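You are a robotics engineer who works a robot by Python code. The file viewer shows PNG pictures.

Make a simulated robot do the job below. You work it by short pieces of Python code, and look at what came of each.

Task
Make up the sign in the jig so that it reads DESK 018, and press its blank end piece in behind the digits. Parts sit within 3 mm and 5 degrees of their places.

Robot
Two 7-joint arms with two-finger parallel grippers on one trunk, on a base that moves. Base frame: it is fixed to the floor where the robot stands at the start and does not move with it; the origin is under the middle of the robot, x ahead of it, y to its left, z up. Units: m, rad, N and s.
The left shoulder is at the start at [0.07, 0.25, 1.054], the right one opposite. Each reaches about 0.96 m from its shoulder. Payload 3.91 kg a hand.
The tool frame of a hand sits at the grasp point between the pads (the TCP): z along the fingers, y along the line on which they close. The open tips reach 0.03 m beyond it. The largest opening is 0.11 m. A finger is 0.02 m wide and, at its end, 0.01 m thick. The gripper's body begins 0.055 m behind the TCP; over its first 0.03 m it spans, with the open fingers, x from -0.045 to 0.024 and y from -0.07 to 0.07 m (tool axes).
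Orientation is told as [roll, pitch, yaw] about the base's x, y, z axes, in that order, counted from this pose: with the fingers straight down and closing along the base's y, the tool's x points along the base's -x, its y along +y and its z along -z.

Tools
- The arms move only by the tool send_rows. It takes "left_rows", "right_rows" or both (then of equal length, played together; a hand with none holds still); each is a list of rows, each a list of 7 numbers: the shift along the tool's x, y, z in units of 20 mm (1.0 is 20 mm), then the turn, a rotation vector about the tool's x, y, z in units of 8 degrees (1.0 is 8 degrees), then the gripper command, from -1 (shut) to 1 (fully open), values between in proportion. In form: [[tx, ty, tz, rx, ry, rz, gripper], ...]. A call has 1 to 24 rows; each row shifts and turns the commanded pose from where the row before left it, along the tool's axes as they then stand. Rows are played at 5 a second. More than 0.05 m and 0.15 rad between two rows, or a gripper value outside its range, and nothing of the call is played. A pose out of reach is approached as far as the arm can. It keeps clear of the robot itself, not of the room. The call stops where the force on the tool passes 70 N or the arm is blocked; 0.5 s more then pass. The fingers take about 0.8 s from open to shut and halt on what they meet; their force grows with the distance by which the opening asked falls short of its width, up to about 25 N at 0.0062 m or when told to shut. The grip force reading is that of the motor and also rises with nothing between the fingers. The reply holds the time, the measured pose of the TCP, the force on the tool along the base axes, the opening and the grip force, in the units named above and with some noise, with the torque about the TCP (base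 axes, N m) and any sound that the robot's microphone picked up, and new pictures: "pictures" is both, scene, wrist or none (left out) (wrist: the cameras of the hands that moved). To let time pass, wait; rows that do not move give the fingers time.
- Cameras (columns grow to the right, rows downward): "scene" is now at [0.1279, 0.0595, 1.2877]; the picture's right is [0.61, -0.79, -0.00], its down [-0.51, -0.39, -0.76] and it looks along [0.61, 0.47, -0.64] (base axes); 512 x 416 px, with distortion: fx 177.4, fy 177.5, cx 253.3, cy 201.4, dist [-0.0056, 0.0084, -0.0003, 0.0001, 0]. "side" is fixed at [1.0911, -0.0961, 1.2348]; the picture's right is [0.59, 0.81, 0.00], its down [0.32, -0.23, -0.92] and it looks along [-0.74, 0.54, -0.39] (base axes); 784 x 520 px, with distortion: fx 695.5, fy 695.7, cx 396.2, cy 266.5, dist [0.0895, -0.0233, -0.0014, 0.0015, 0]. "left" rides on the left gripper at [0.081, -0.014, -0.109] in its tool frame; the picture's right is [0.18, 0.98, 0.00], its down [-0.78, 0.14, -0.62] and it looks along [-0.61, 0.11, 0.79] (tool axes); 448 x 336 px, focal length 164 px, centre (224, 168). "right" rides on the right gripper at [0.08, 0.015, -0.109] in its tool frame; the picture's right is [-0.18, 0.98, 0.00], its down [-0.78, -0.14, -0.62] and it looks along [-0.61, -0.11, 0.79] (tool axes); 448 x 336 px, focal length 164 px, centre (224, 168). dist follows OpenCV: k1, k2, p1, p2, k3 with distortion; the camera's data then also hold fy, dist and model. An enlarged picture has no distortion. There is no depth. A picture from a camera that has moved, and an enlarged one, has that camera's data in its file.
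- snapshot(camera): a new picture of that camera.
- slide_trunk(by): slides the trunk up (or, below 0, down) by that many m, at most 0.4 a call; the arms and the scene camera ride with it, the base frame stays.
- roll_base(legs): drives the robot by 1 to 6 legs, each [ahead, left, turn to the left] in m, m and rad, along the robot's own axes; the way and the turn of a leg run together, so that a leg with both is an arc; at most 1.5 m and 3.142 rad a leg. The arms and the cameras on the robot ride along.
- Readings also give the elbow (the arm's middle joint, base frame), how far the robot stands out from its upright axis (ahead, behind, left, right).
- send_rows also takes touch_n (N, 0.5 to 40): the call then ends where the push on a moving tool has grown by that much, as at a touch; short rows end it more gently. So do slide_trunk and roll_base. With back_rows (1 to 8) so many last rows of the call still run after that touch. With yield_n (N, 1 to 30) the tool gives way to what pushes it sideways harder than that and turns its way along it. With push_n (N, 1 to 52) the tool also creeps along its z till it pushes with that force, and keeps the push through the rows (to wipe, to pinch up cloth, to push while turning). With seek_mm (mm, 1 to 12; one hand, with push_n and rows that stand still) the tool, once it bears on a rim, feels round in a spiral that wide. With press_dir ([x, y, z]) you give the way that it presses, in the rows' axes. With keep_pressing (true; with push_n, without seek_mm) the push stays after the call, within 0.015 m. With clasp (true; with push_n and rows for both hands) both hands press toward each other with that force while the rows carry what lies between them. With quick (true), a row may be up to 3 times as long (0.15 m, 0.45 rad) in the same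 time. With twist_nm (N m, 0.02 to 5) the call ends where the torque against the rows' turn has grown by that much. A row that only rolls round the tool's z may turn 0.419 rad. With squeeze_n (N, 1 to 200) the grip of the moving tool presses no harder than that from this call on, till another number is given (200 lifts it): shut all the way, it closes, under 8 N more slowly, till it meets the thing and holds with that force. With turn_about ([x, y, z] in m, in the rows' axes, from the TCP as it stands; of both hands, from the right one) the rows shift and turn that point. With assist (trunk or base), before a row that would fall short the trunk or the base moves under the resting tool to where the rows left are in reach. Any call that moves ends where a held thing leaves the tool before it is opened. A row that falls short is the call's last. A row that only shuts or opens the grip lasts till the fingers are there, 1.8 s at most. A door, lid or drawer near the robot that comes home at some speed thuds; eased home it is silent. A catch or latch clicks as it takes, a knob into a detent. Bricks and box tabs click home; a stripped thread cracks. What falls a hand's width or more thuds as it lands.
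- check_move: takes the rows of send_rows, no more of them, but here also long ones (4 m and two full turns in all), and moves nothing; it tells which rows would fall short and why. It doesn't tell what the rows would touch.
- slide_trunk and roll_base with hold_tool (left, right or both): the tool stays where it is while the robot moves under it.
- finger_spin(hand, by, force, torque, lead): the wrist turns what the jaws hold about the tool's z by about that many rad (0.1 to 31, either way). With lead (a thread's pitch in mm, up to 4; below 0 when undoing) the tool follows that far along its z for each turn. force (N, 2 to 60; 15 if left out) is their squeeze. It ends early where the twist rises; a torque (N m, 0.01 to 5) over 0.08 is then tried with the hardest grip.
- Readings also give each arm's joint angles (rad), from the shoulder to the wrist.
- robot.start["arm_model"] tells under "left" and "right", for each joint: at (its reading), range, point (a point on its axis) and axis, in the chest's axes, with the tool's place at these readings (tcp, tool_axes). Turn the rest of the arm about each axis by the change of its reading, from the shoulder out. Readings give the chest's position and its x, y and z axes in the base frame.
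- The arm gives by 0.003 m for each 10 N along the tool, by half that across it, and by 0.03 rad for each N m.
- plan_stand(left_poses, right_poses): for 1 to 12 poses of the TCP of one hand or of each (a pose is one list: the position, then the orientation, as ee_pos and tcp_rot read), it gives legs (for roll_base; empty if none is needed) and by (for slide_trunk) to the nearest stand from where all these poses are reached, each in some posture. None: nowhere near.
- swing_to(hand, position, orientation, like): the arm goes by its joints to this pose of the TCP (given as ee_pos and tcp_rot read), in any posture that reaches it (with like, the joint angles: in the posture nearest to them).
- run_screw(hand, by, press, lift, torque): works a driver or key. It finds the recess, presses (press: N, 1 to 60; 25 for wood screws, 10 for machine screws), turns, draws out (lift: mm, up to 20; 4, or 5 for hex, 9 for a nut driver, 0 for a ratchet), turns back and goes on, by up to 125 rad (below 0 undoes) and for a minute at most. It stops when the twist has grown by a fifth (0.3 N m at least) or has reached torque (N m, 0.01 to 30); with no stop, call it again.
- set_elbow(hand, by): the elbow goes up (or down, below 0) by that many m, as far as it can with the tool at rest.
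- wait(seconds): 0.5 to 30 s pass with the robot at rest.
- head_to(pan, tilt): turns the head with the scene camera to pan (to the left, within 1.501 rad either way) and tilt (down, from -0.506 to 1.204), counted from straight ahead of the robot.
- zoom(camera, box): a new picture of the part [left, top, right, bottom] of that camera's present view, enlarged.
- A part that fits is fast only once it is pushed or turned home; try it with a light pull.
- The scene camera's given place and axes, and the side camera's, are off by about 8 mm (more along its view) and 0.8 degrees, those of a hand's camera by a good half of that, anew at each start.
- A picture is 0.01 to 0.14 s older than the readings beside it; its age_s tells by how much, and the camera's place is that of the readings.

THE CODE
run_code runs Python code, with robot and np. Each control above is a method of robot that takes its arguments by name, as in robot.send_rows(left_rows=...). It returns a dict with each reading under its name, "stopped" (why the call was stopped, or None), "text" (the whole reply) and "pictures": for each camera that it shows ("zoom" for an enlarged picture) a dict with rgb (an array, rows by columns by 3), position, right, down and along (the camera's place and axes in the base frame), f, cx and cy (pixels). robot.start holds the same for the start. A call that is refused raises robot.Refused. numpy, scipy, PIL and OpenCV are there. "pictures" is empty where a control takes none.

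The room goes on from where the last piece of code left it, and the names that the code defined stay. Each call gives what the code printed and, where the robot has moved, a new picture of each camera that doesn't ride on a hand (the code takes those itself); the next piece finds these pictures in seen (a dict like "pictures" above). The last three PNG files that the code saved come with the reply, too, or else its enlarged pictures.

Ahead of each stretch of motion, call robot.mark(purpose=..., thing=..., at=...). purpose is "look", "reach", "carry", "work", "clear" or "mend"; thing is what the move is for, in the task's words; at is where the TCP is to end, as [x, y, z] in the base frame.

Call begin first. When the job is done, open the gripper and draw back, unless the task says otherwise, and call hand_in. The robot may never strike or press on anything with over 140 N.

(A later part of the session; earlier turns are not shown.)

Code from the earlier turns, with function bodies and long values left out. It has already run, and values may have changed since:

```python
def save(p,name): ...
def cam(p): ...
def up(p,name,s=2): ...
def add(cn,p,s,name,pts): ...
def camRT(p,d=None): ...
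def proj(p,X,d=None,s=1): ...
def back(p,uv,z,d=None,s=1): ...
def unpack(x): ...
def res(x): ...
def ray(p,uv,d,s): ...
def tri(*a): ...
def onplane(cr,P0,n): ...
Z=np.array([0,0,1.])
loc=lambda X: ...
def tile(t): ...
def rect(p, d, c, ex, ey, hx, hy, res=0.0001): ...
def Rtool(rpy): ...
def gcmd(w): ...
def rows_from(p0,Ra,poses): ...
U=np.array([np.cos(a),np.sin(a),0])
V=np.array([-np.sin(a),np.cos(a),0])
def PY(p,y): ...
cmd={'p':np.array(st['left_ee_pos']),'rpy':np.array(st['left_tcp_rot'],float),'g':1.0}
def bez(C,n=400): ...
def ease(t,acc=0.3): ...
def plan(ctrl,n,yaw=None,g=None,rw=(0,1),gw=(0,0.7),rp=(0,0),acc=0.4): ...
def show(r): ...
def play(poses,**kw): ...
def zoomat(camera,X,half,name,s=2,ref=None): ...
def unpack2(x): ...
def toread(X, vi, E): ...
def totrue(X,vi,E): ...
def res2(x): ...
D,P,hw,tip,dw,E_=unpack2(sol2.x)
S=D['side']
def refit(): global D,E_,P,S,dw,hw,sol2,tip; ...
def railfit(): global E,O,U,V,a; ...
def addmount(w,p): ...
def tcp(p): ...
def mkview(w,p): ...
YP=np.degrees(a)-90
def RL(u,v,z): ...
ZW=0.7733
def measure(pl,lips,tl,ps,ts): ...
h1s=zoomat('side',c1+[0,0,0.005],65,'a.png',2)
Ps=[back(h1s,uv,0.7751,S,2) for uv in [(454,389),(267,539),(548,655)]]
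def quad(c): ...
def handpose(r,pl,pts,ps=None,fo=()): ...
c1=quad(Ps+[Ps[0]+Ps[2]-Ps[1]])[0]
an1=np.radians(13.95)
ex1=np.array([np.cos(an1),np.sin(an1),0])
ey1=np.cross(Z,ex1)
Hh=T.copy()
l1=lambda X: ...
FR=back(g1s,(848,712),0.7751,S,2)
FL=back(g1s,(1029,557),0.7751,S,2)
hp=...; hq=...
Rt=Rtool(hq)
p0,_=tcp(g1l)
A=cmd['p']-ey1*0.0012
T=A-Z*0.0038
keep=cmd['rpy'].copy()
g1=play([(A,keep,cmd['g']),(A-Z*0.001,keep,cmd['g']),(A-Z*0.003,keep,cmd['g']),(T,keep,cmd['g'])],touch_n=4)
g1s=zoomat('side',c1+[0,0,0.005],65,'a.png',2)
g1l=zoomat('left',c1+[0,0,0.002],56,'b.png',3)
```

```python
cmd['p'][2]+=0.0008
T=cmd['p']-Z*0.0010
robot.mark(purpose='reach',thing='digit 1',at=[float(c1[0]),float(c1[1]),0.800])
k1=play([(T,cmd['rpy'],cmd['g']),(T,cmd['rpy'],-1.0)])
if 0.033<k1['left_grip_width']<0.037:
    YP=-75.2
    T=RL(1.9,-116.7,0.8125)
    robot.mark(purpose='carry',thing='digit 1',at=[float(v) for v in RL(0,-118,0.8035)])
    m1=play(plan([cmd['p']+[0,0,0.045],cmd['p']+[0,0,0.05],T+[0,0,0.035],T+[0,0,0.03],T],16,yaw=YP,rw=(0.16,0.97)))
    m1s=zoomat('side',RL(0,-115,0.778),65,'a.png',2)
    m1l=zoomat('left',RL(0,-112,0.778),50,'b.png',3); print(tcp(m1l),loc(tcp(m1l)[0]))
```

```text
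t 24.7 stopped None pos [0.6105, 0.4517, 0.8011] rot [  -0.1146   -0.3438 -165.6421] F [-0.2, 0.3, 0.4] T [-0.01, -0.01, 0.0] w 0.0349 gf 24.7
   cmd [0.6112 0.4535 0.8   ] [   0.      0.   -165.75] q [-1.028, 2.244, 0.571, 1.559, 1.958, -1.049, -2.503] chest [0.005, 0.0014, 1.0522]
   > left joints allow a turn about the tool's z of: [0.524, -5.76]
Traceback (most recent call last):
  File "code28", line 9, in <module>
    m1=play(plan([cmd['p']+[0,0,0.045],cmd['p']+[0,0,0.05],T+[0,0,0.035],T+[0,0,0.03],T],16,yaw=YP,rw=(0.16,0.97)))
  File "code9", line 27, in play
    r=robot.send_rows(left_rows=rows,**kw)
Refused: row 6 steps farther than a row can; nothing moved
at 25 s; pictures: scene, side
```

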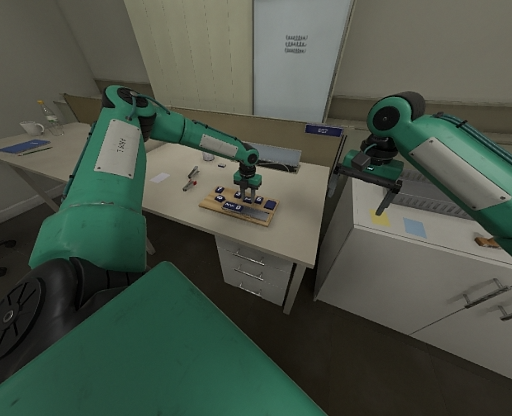

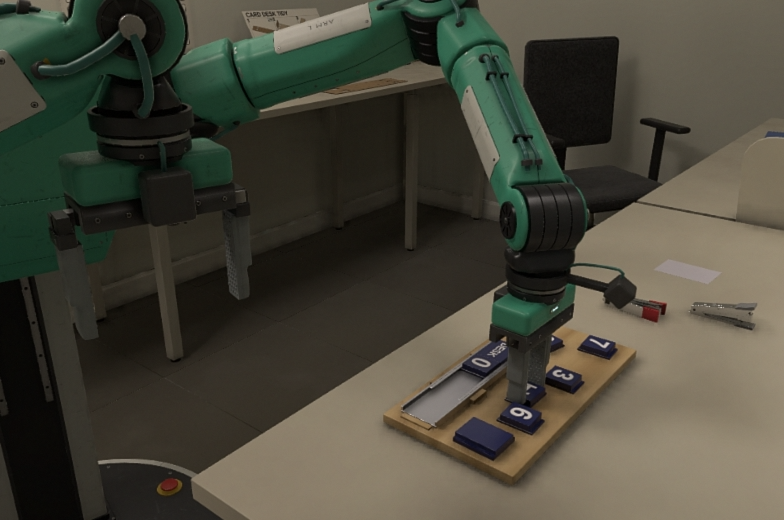

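```python
T=RL(1.9,-116.7,0.8125)
robot.mark(purpose='carry',thing='digit 1',at=[float(v) for v in RL(0,-118,0.8035)])
m1=play(plan([cmd['p']+[0,0,0.045],cmd['p']+[0,0,0.05],T+[0,0,0.035],T+[0,0,0.03],T],18,yaw=YP,rw=(0.17,0.97),acc=0.25))
m1s=zoomat('side',RL(0,-115,0.778),65,'a.png',2)
m1l=zoomat('left',RL(0,-112,0.778),50,'b.png',3); print(tcp(m1l),loc(tcp(m1l)[0]))
```

```text
t 28.6 stopped None pos [0.5648, 0.3476, 0.8136] rot [ -0.1146   0.0573 -75.2294] F [-0.3, 1.0, -0.6] T [-0.03, -0.01, 0.0] w 0.0349 gf 25.1
   cmd [0.5667 0.3499 0.8125] [  0.    0.  -75.2] q [-0.902, 2.388, 0.471, 1.826, 1.969, -0.923, -0.648] chest [0.0037, 0.0011, 1.0527]
   > left joints allow a turn about the tool's z of: [2.443, -3.665]
(array([0.5656, 0.3484, 0.8136]), array([-0.0048,  0.0005, -1.3151])) [   0.3919 -117.9412  813.6458]
at 29 s; pictures: scene, side, a.png, b.png
```

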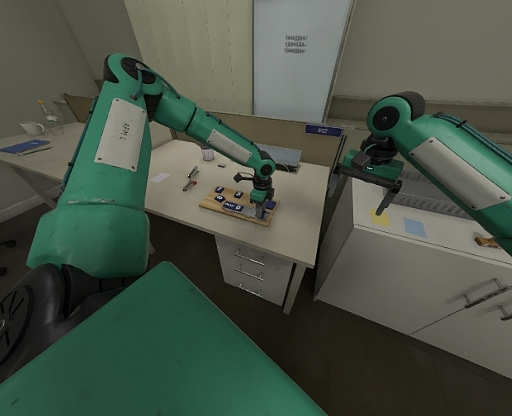

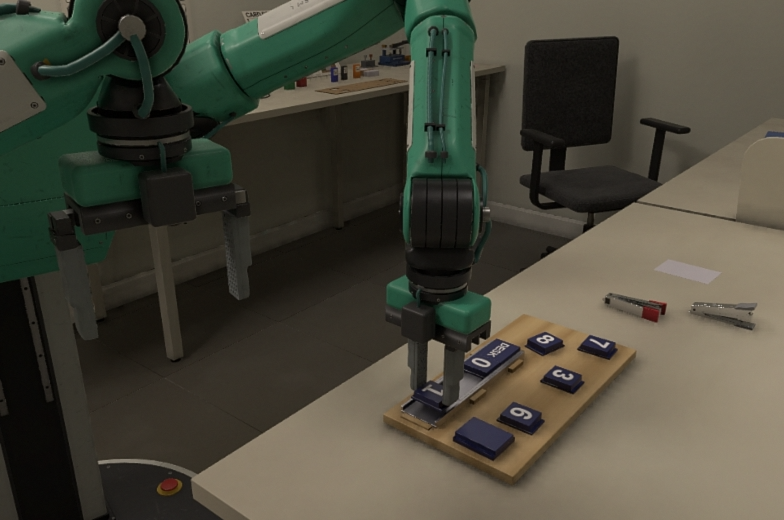

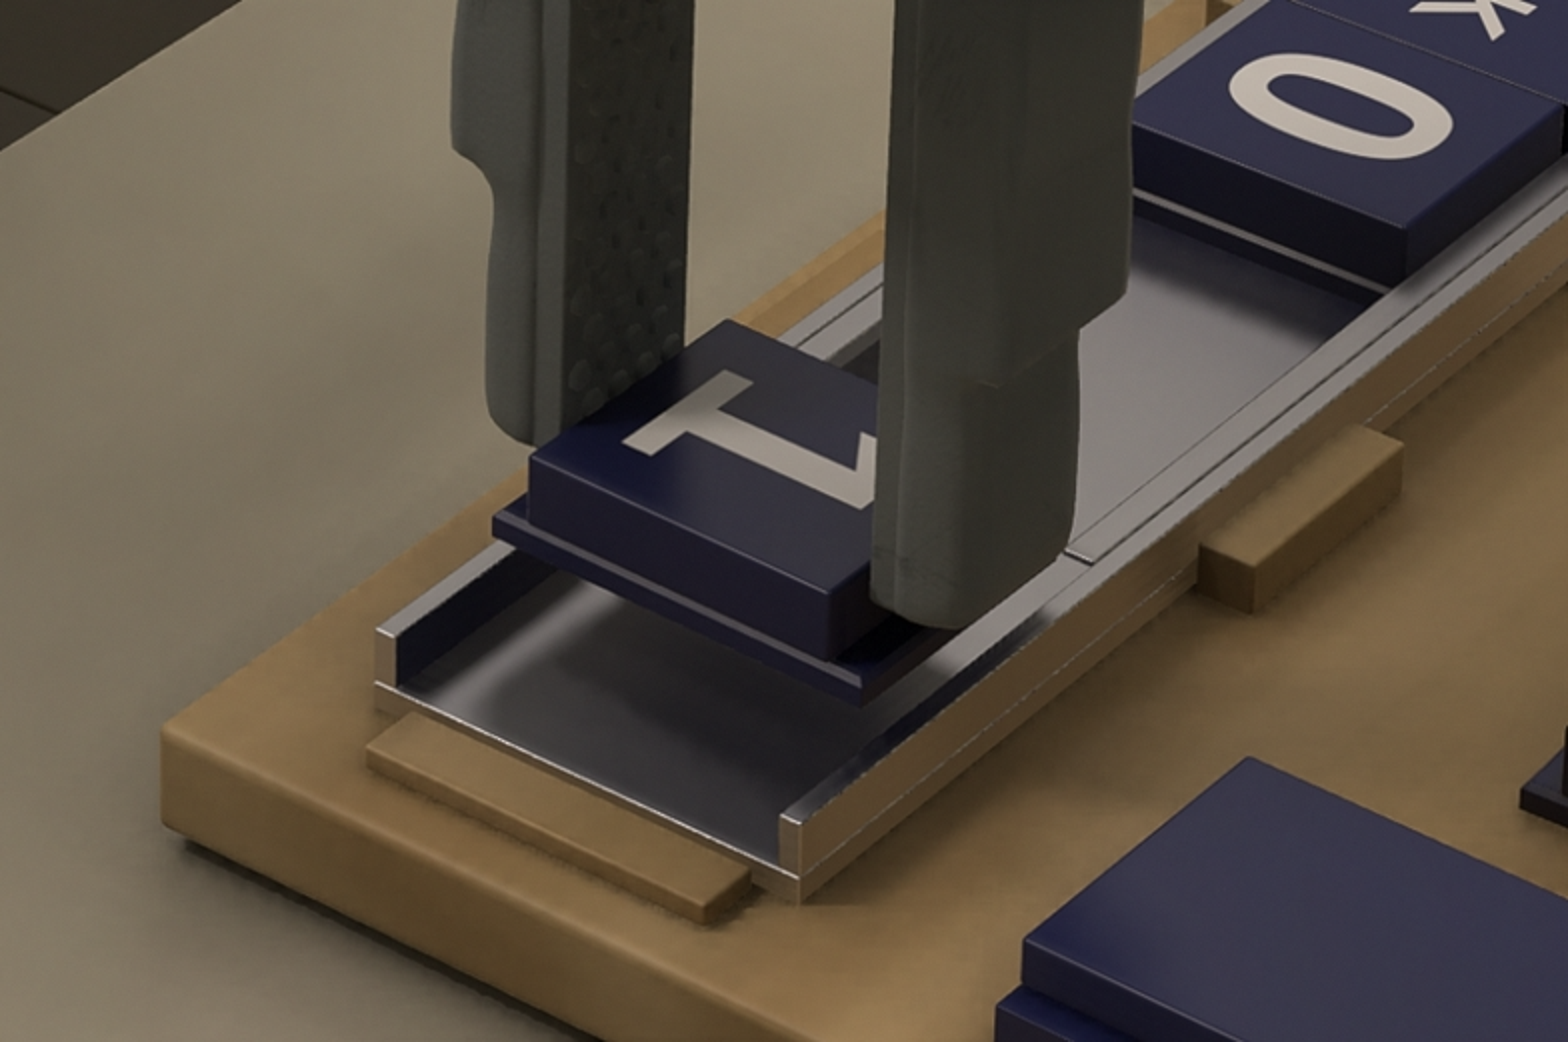

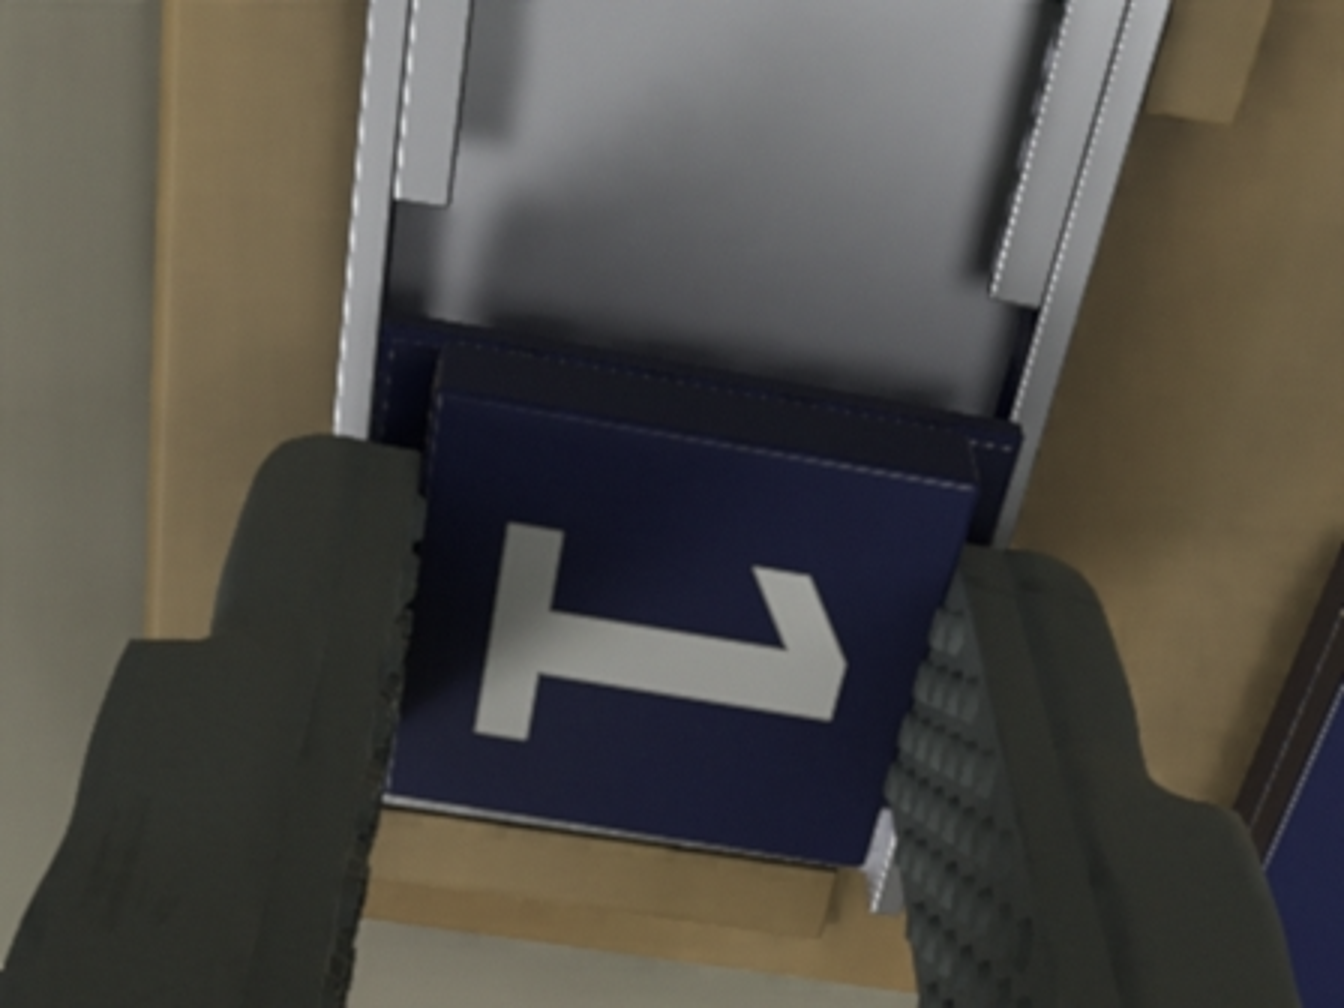

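```python
measure(m1l,[(395,198),(446,205),(990,296),(1040,307)],[(434,393),(387,795),(863,866),(979,487)],m1s,[(726,319),(530,458),(829,593),None])
for uv in [(375,629),(397,635),(780,817),(802,823),(1091,561)]: print(loc(back(m1s,uv,ZW,S,2)))
```

```text
lips [array([-22.098 , -95.2744]), array([-18.6822, -95.1625]), array([ 18.8531, -95.0545]), array([ 22.4481, -95.2252])]
shift -0.0001302384975156637 -0.0006208514701188579
0 [ -17.5863 -102.336   788.5095] 0.05157204420083507
1 [ -17.8015 -133.6301  788.2173] 0.07570424258806117
2 [  17.4507 -133.9849  788.0961] 0.09908175536529465
[[ -17.6402 -102.4692  788.2743]
 [ -17.7329 -133.5455  788.2743]
 [  17.4931 -133.8064  788.2743]
 [  18.1529 -102.8788  788.2743]] [   0.0682 -118.175   788.2743]
yaw -0.5409431434754866 -0.6953374500348357
[ -25.2781 -148.0116  773.3   ]
[ -23.0292 -147.477   773.3   ]
[  22.4544 -148.285   773.3   ]
[  24.5745 -147.7684  773.3   ]
[ 21.5418 -95.466  773.3   ]
at 29 s; pictures: none, as the robot has not moved
```

```python
T=cmd['p']-Z*0.0094
robot.mark(purpose='carry',thing='digit 1',at=[float(v) for v in T])
d1=play(plan([T],5,yaw=YP+0.55,rw=(0,0.3)),touch_n=5)
d1s=zoomat('side',RL(0,-115,0.778),65,'c.png',2)
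if not d1['stopped'] and d1['left_force'][2]<4:
    T=cmd['p']+V*0.0714
    robot.mark(purpose='work',thing='digit 1',at=[float(v) for v in T])
    pl1=plan([T],17,acc=0.15)
    s1=play(pl1,touch_n=6)
    s1s=zoomat('side',RL(0,-55,0.778),65,'a.png',2)
    s1l=zoomat('left',RL(0,-40,0.778),50,'b.png',3); print(loc(tcp(s1l)[0]),loc(cmd['p']))
```

```text
t 29.9 stopped stopped in row 4 (left hand): the force on the tool changed by as much as was asked; the commanded pose now lies on the row's line, as far along as the tool got pos [0.5648, 0.3483, 0.8102] rot [ -0.5157  -0.0573 -74.9429] F [-0.1, -0.3, 0.8] T [-0.01, 0.04, 0.01] w 0.0349 gf 25.6
   cmd [0.5648 0.3483 0.8102] [ -0.5157  -0.0573 -74.9429] q [-0.911, 2.388, 0.471, 1.824, 1.967, -0.916, -0.641] chest [0.0036, 0.0011, 1.0527]
   > left joints allow a turn about the tool's z of: [2.443, -3.665]
   > stopped in row 4 (left hand): the force on the tool changed by as much as was asked; the commanded pose now lies on the row's line, as far along as the tool got
at 30 s; pictures: scene, side, c.png
```

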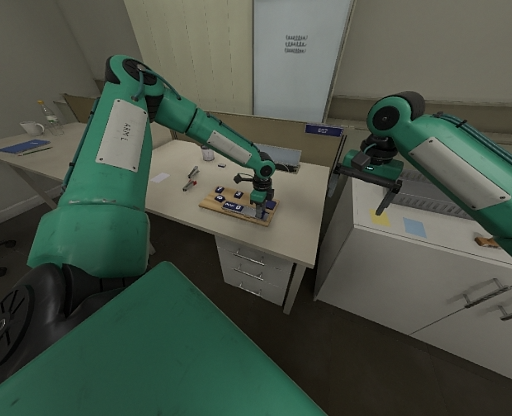

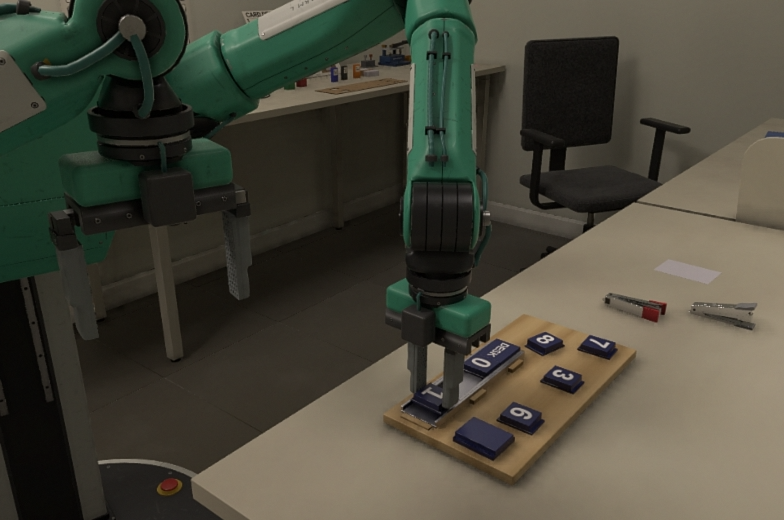

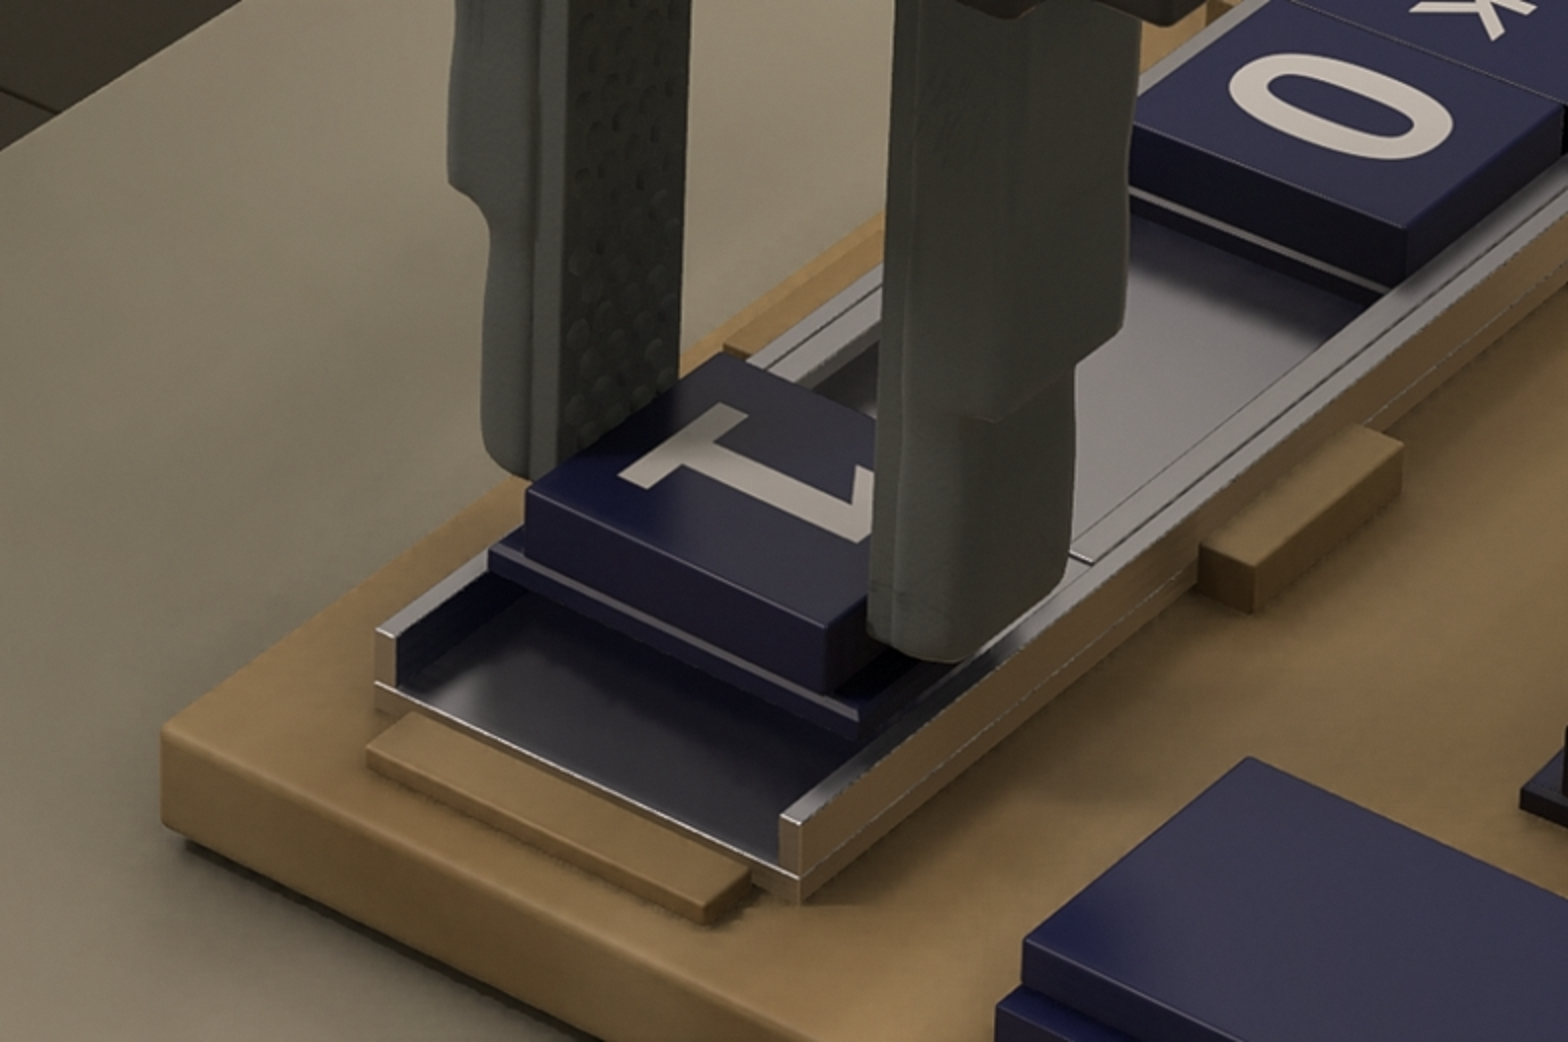

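```python
d1l=zoomat('left',RL(0,-112,0.778),50,'b.png',3); print(tcp(d1l))
d1n=zoomat('left',RL(-21,-104,0.775),19,'a.png',2)
d1f=zoomat('left',RL(21,-104,0.775),19,'c.png',2)
```

```text
(array([0.5665, 0.3475, 0.8085]), array([-0.0047, -0.0014, -1.3063]))
at 30 s; pictures: b.png, a.png, c.png
```

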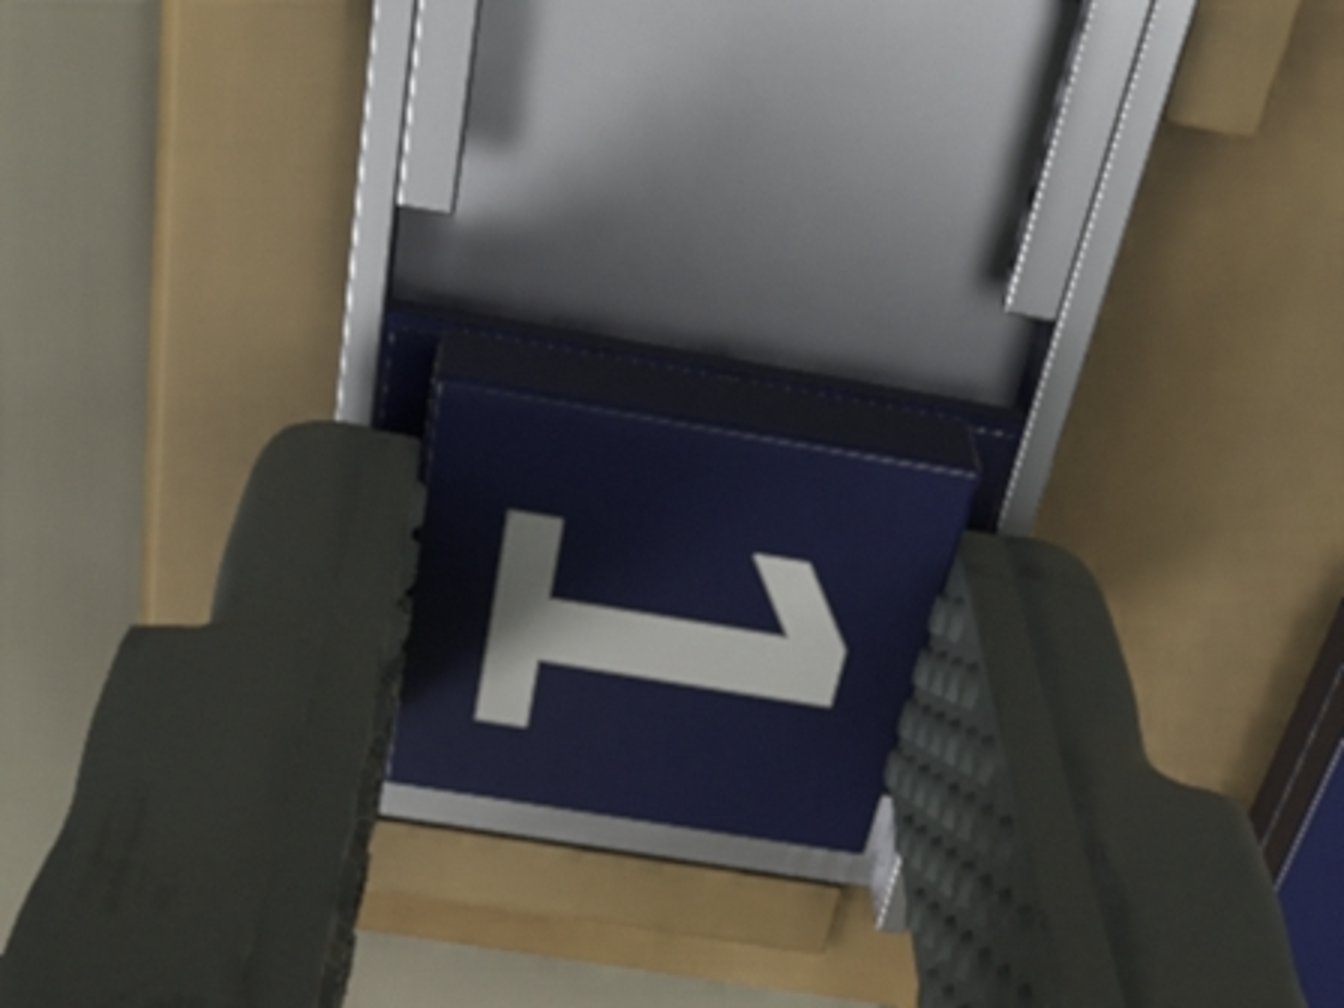

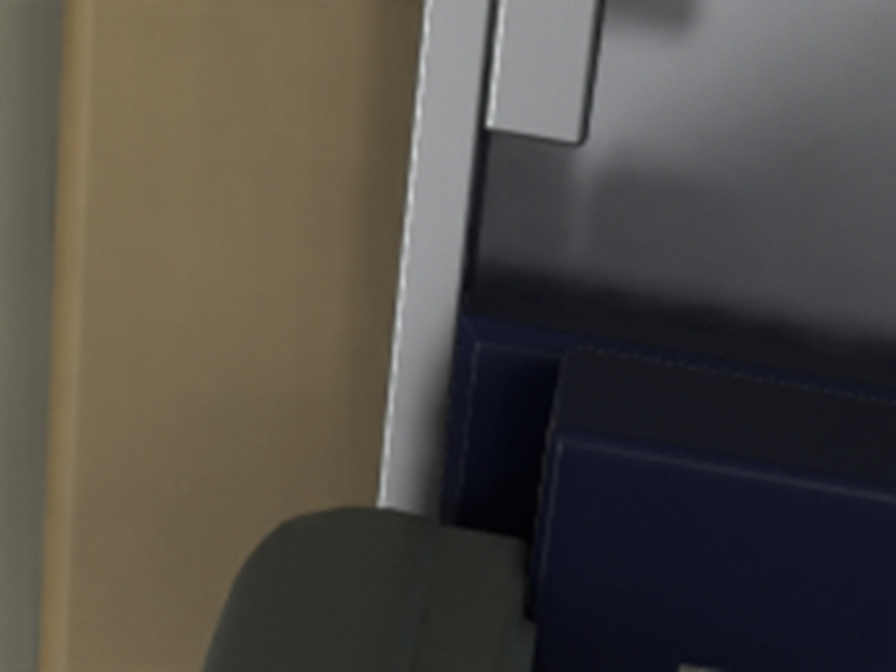

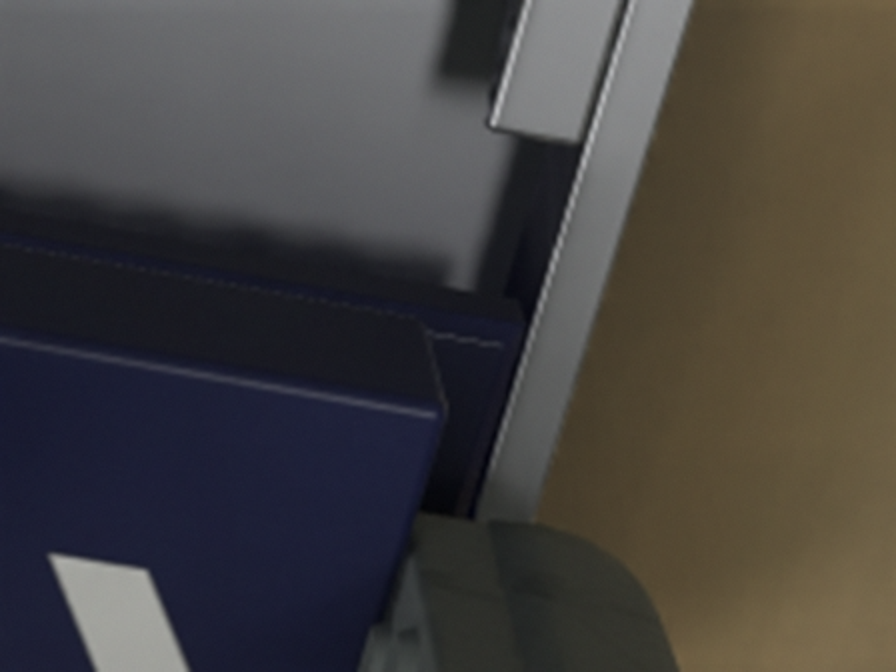

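```python
measure(d1l,[(398,205),(451,212),(1004,309),(1056,320)],[(434,380),(387,782),(863,853),(979,474)],d1s,[(721,352),(526,490),(826,627),None])
print('near: wall inner',[loc(back(d1n,uv,ZW,D['left'],2))[:2] for uv in [(491,0),(464,285),(441,520)]],'flange',loc(back(d1n,(466,293),0.7738,D['left'],2)))
print('far: wall inner',[loc(back(d1f,uv,ZW,D['left'],2))[:2] for uv in [(631,0),(530,320),(472,518)]],'flange',loc(back(d1f,(516,298),0.7738,D['left'],2)))
print('outer',[loc(back(d1n,uv,ZW,D['left'],2))[:2] for uv in [(424,0),(378,505)]],[loc(back(d1f,uv,ZW,D['left'],2))[:2] for uv in [(693,0),(537,520)]])
print([loc(back(d1s,uv,0.7737,S,2)) for uv in [(490,570),(858,737)]])
```

```text
lips [array([-21.0061, -96.0733]), array([-17.5634, -95.9148]), array([ 19.5828, -95.8158]), array([ 23.2159, -95.9322])]
shift -0.0010572608459532323 0.00013402463896059638
0 [ -18.0006 -102.3867  784.571 ] 0.014224552489587098
1 [ -18.0837 -133.4973  784.345 ] 0.2745358718475468
2 [  17.0449 -133.6247  783.9684] 0.14222022768916995
[[ -18.0222 -102.5188  784.2948]
 [ -17.8449 -133.3654  784.2948]
 [  17.0875 -133.3199  784.2948]
 [  17.4573 -102.6154  784.2948]] [  -0.3306 -117.9549  784.2948]
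yaw -0.04156453875532772 -0.17920826747552754
near: wall inner [array([-21.3275, -91.337 ]), array([ -21.212 , -102.1349]), array([ -21.137 , -111.8352])] flange [ -21.0758 -102.2267  773.8   ]
far: wall inner [array([ 23.5205, -90.2602]), array([  23.366 , -103.2649]), array([  23.4416, -112.015 ])] flange [  22.4469 -102.2647  773.8   ]
outer [array([-23.7195, -91.7698]), array([ -23.6418, -111.6467])] [array([ 25.7945, -89.8483]), array([  26.0688, -111.6288])]
[array([ -22.42  , -133.7106,  773.7   ]), array([  21.1023, -133.9294,  773.7   ])]
at 30 s; pictures: none, as the robot has not moved
```

```python
cmd['p']=RL(1.9,-116.7,0.8092); cmd['rpy']=np.array([0,0,np.radians(YP+0.55)]); keep=cmd['rpy']+[0,0,np.radians(0.1)]
A=cmd['p']+U*0.0006; T=A-Z*0.0061
robot.mark(purpose='carry',thing='digit 1',at=[float(v) for v in T])
d1=play([(A,keep,-1),(A-Z*0.0005,keep,-1),(A-Z*0.0025,keep,-1),(A-Z*0.005,keep,-1),(T,keep,-1)],touch_n=6)
d1s=zoomat('side',RL(0,-115,0.778),65,'c.png',2)
if not d1['stopped'] and d1['left_force'][2]<4:
    T=cmd['p']+V*0.0712
    robot.mark(purpose='work',thing='digit 1',at=[float(v) for v in T])
    pl1=plan([T],17,acc=0.15)
    s1=play(pl1,touch_n=6)
    s1s=zoomat('side',RL(0,-55,0.778),65,'a.png',2)
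    s1l=zoomat('left',RL(0,-40,0.778),50,'b.png',3); print(loc(tcp(s1l)[0]),loc(cmd['p']))
```

```text
t 31.1 stopped None pos [0.5662, 0.3488, 0.8044] rot [ -0.2292  -0.0573 -74.5418] F [-0.7, 0.3, -0.7] T [0.02, -0.03, -0.01] w 0.0349 gf 24.7
   cmd [0.5673 0.3501 0.8031] [  0.     0.   -74.55] q [-0.923, 2.393, 0.469, 1.819, 1.96, -0.906, -0.632] chest [0.0037, 0.0012, 1.0527]
   > left joints allow a turn about the tool's z of: [2.443, -3.665]
t 34.9 stopped None pos [0.5479, 0.4155, 0.8034] rot [ -0.2292  -0.1719 -74.4272] F [0.3, -3.2, 0.9] T [-0.11, 0.01, 0.05] w 0.0349 gf 25.0
   cmd [0.5484 0.4188 0.8031] [  0.     0.   -74.55] q [-0.852, 2.243, 0.394, 1.82, 1.916, -0.946, -0.75] chest [0.0035, 0.001, 1.0527]
   > left joints allow a turn about the tool's z of: [2.269, -4.014]
[  1.4815 -48.2079 803.1086] [  2.5 -45.5 803.1]
at 35 s; pictures: scene, side, c.png, a.png, b.png
```

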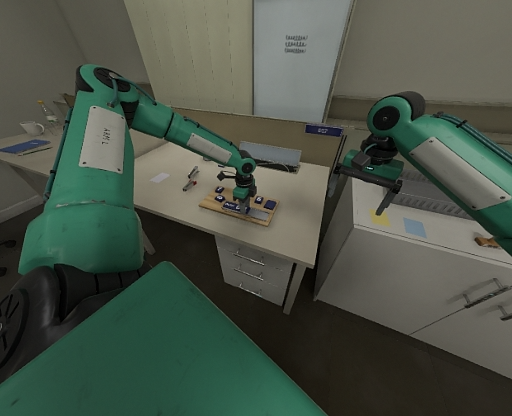

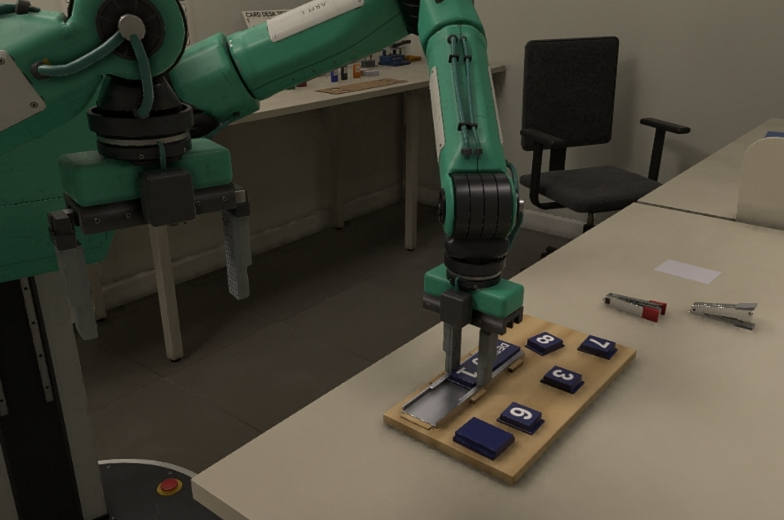

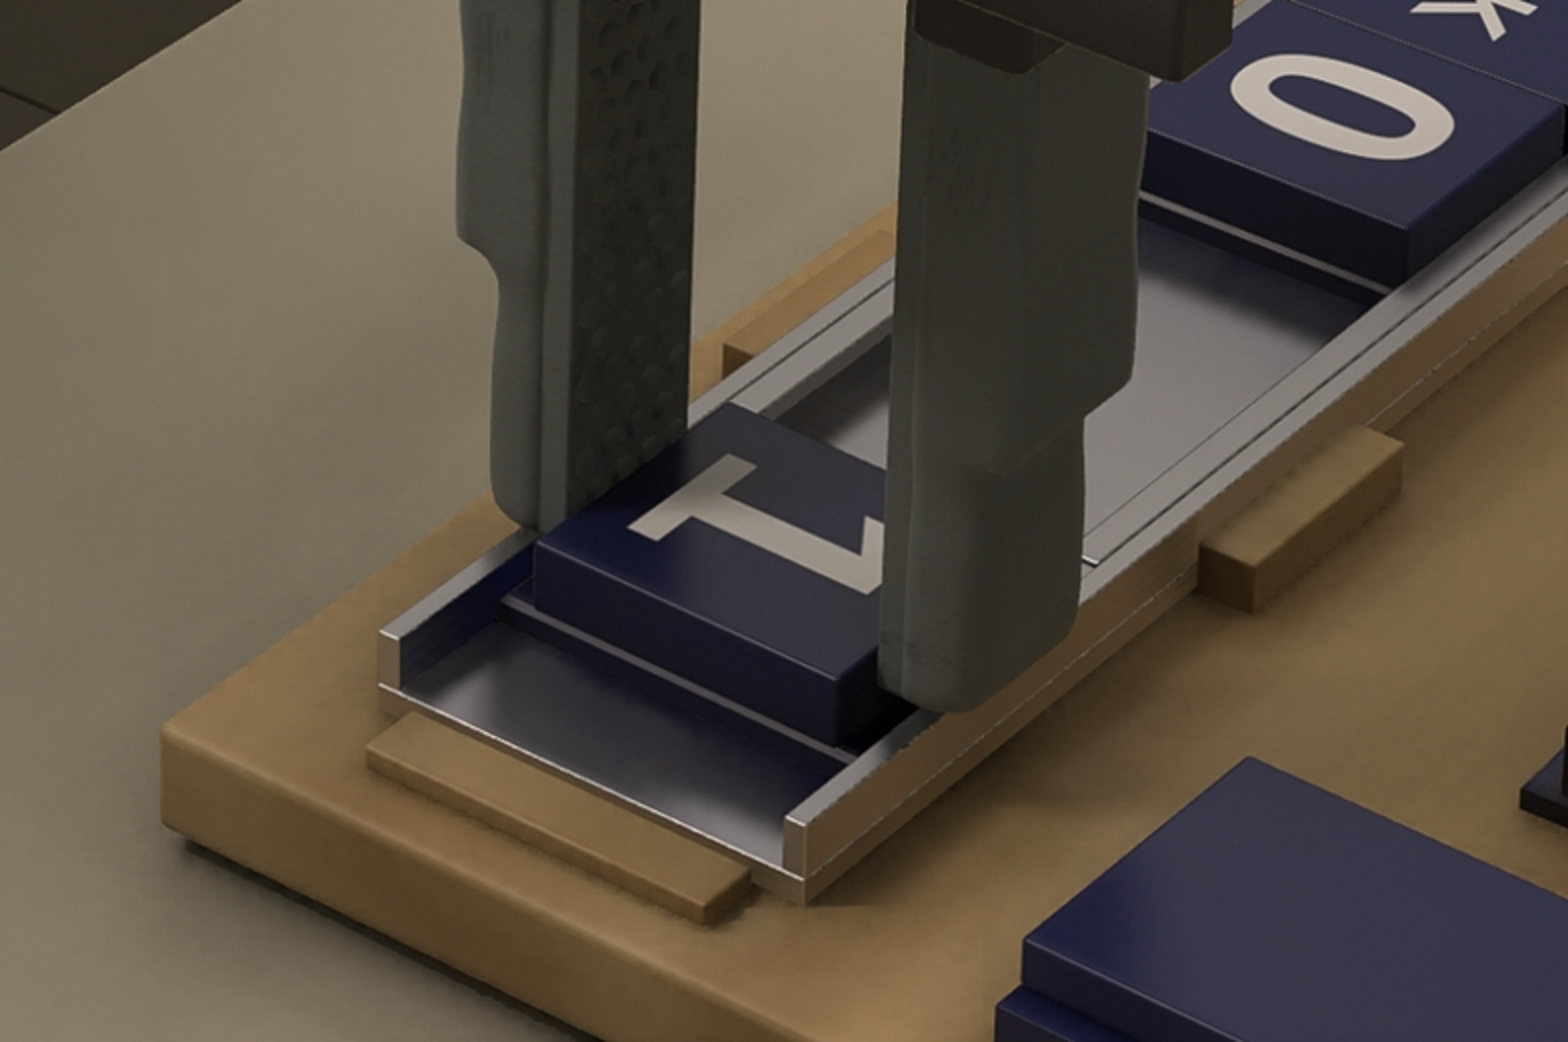

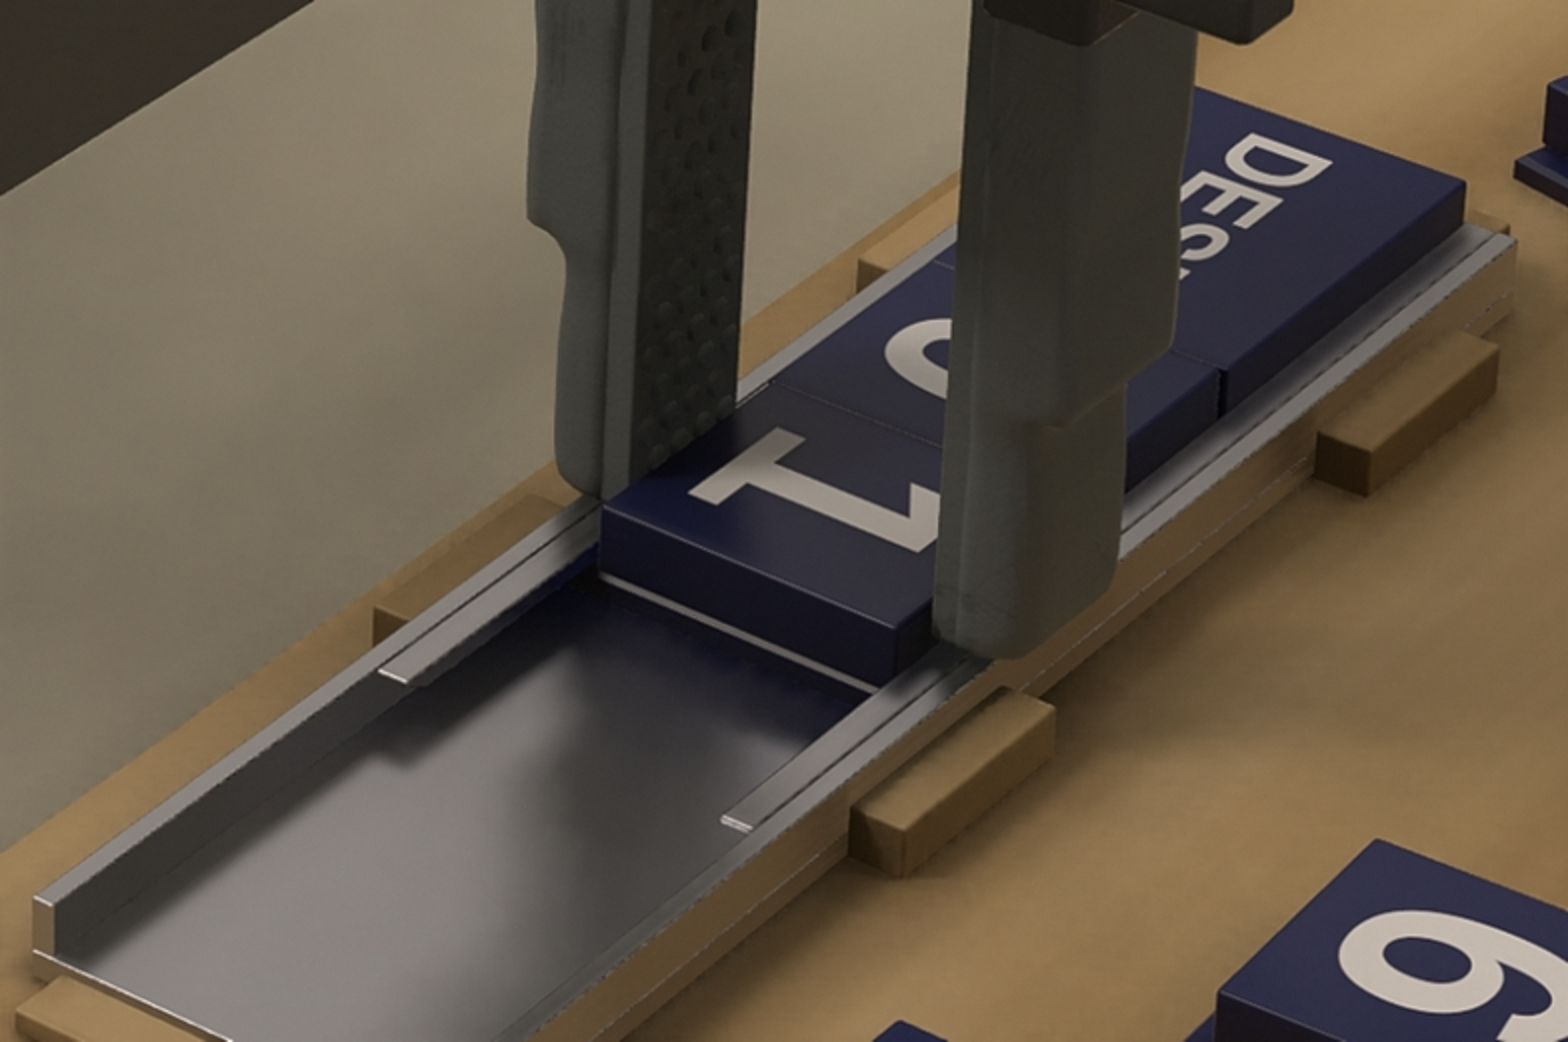

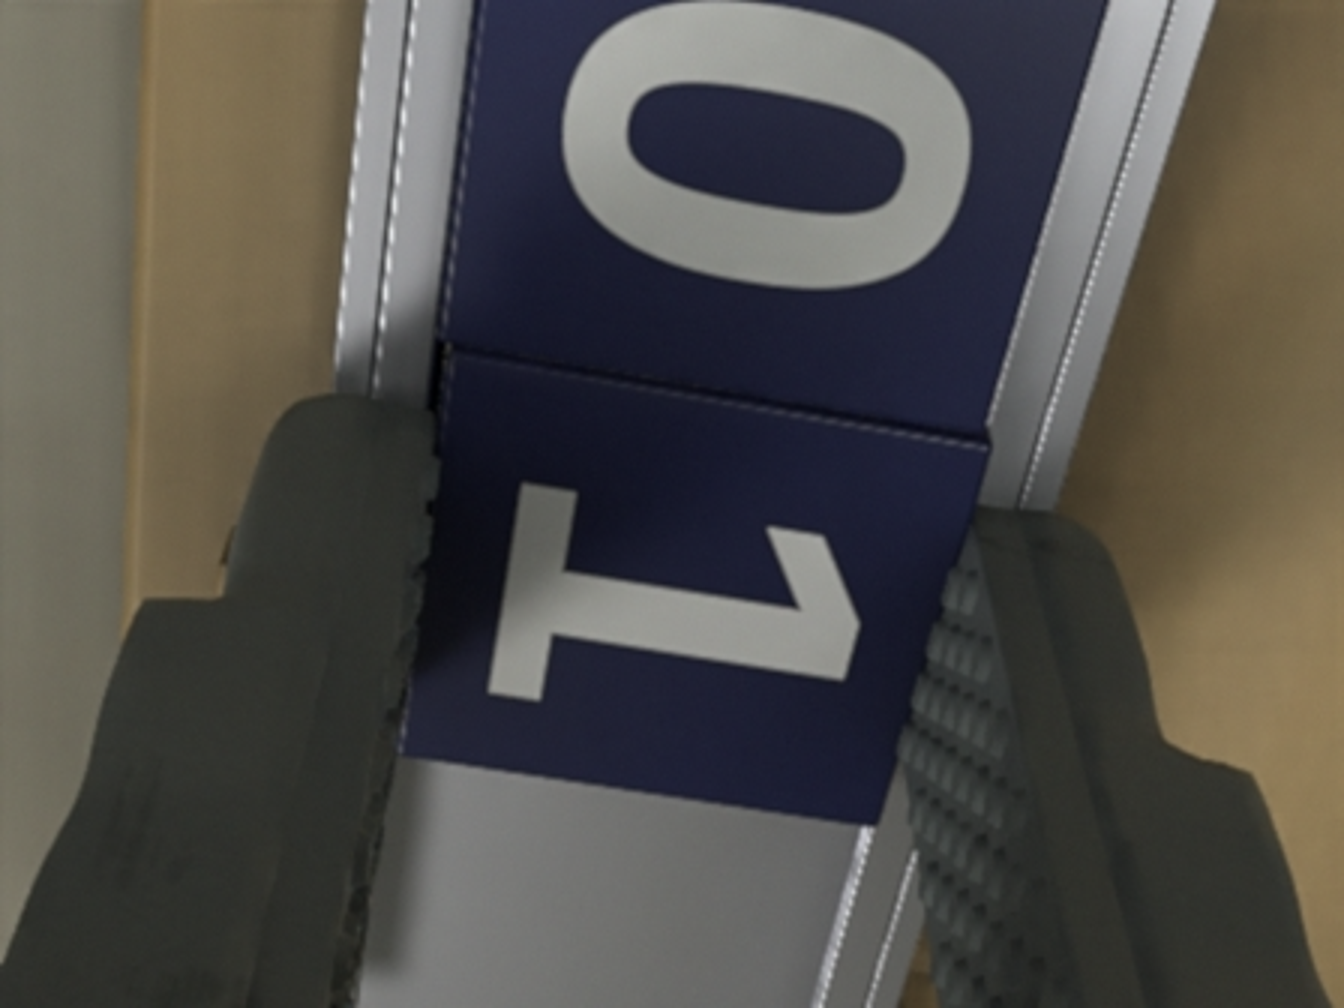

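```python
c8,an8,ex8,ey8=tile('8'); off=np.array([0.0010,0.0018,0])
robot.mark(purpose='clear',thing='digit 1',at=[float(v) for v in cmd['p']])
play([(cmd['p'],cmd['rpy'],gcmd(0.046))])
T=np.array([c8[0],c8[1],0.812])+off
robot.mark(purpose='reach',thing='digit 8',at=[float(c8[0]),float(c8[1]),0.800])
h8=play(plan([cmd['p']+[0,0,0.04],cmd['p']+[0,0,0.045],T+[0,0,0.03],T+[0,0,0.025],T],14,yaw=np.degrees(an8),rw=(0.12,0.97),acc=0.3))
h8s=zoomat('side',c8+[0,0,0.005],65,'a.png',2)
h8l=zoomat('left',c8+[0,0,0.002],56,'b.png',3); print(tcp(h8l),c8)
```

```text
t 35.5 stopped None pos [0.5462, 0.4167, 0.8033] rot [ -0.3438  -0.2865 -74.4272] F [-0.6, 0.4, 0.0] T [0.02, 0.04, 0.01] w 0.0459 gf 0.0
   cmd [0.5484 0.4188 0.8031] [  0.     0.   -74.55] q [-0.853, 2.241, 0.394, 1.819, 1.918, -0.946, -0.752] chest [0.0035, 0.0014, 1.0527]
   > left joints allow a turn about the tool's z of: [2.269, -4.014]
t 38.9 stopped None pos [0.5374, 0.5614, 0.8128] rot [0.1146 0.     1.2605] F [0.1, -0.1, 1.0] T [0.0, 0.03, 0.01] w 0.0459 gf 0.1
   cmd [0.5399 0.564  0.812 ] [0.     0.     1.3597] q [-0.695, 2.15, 0.126, 1.621, 2.066, -0.955, 0.161] chest [0.004, 0.0032, 1.054]
   > left joints allow a turn about the tool's z of: [3.142, -3.316]
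(array([0.5383, 0.5616, 0.8133]), array([0.0019, 0.    , 0.024 ])) [0.5389 0.5622 0.7751]
at 39 s; pictures: scene, side, a.png, b.png
```

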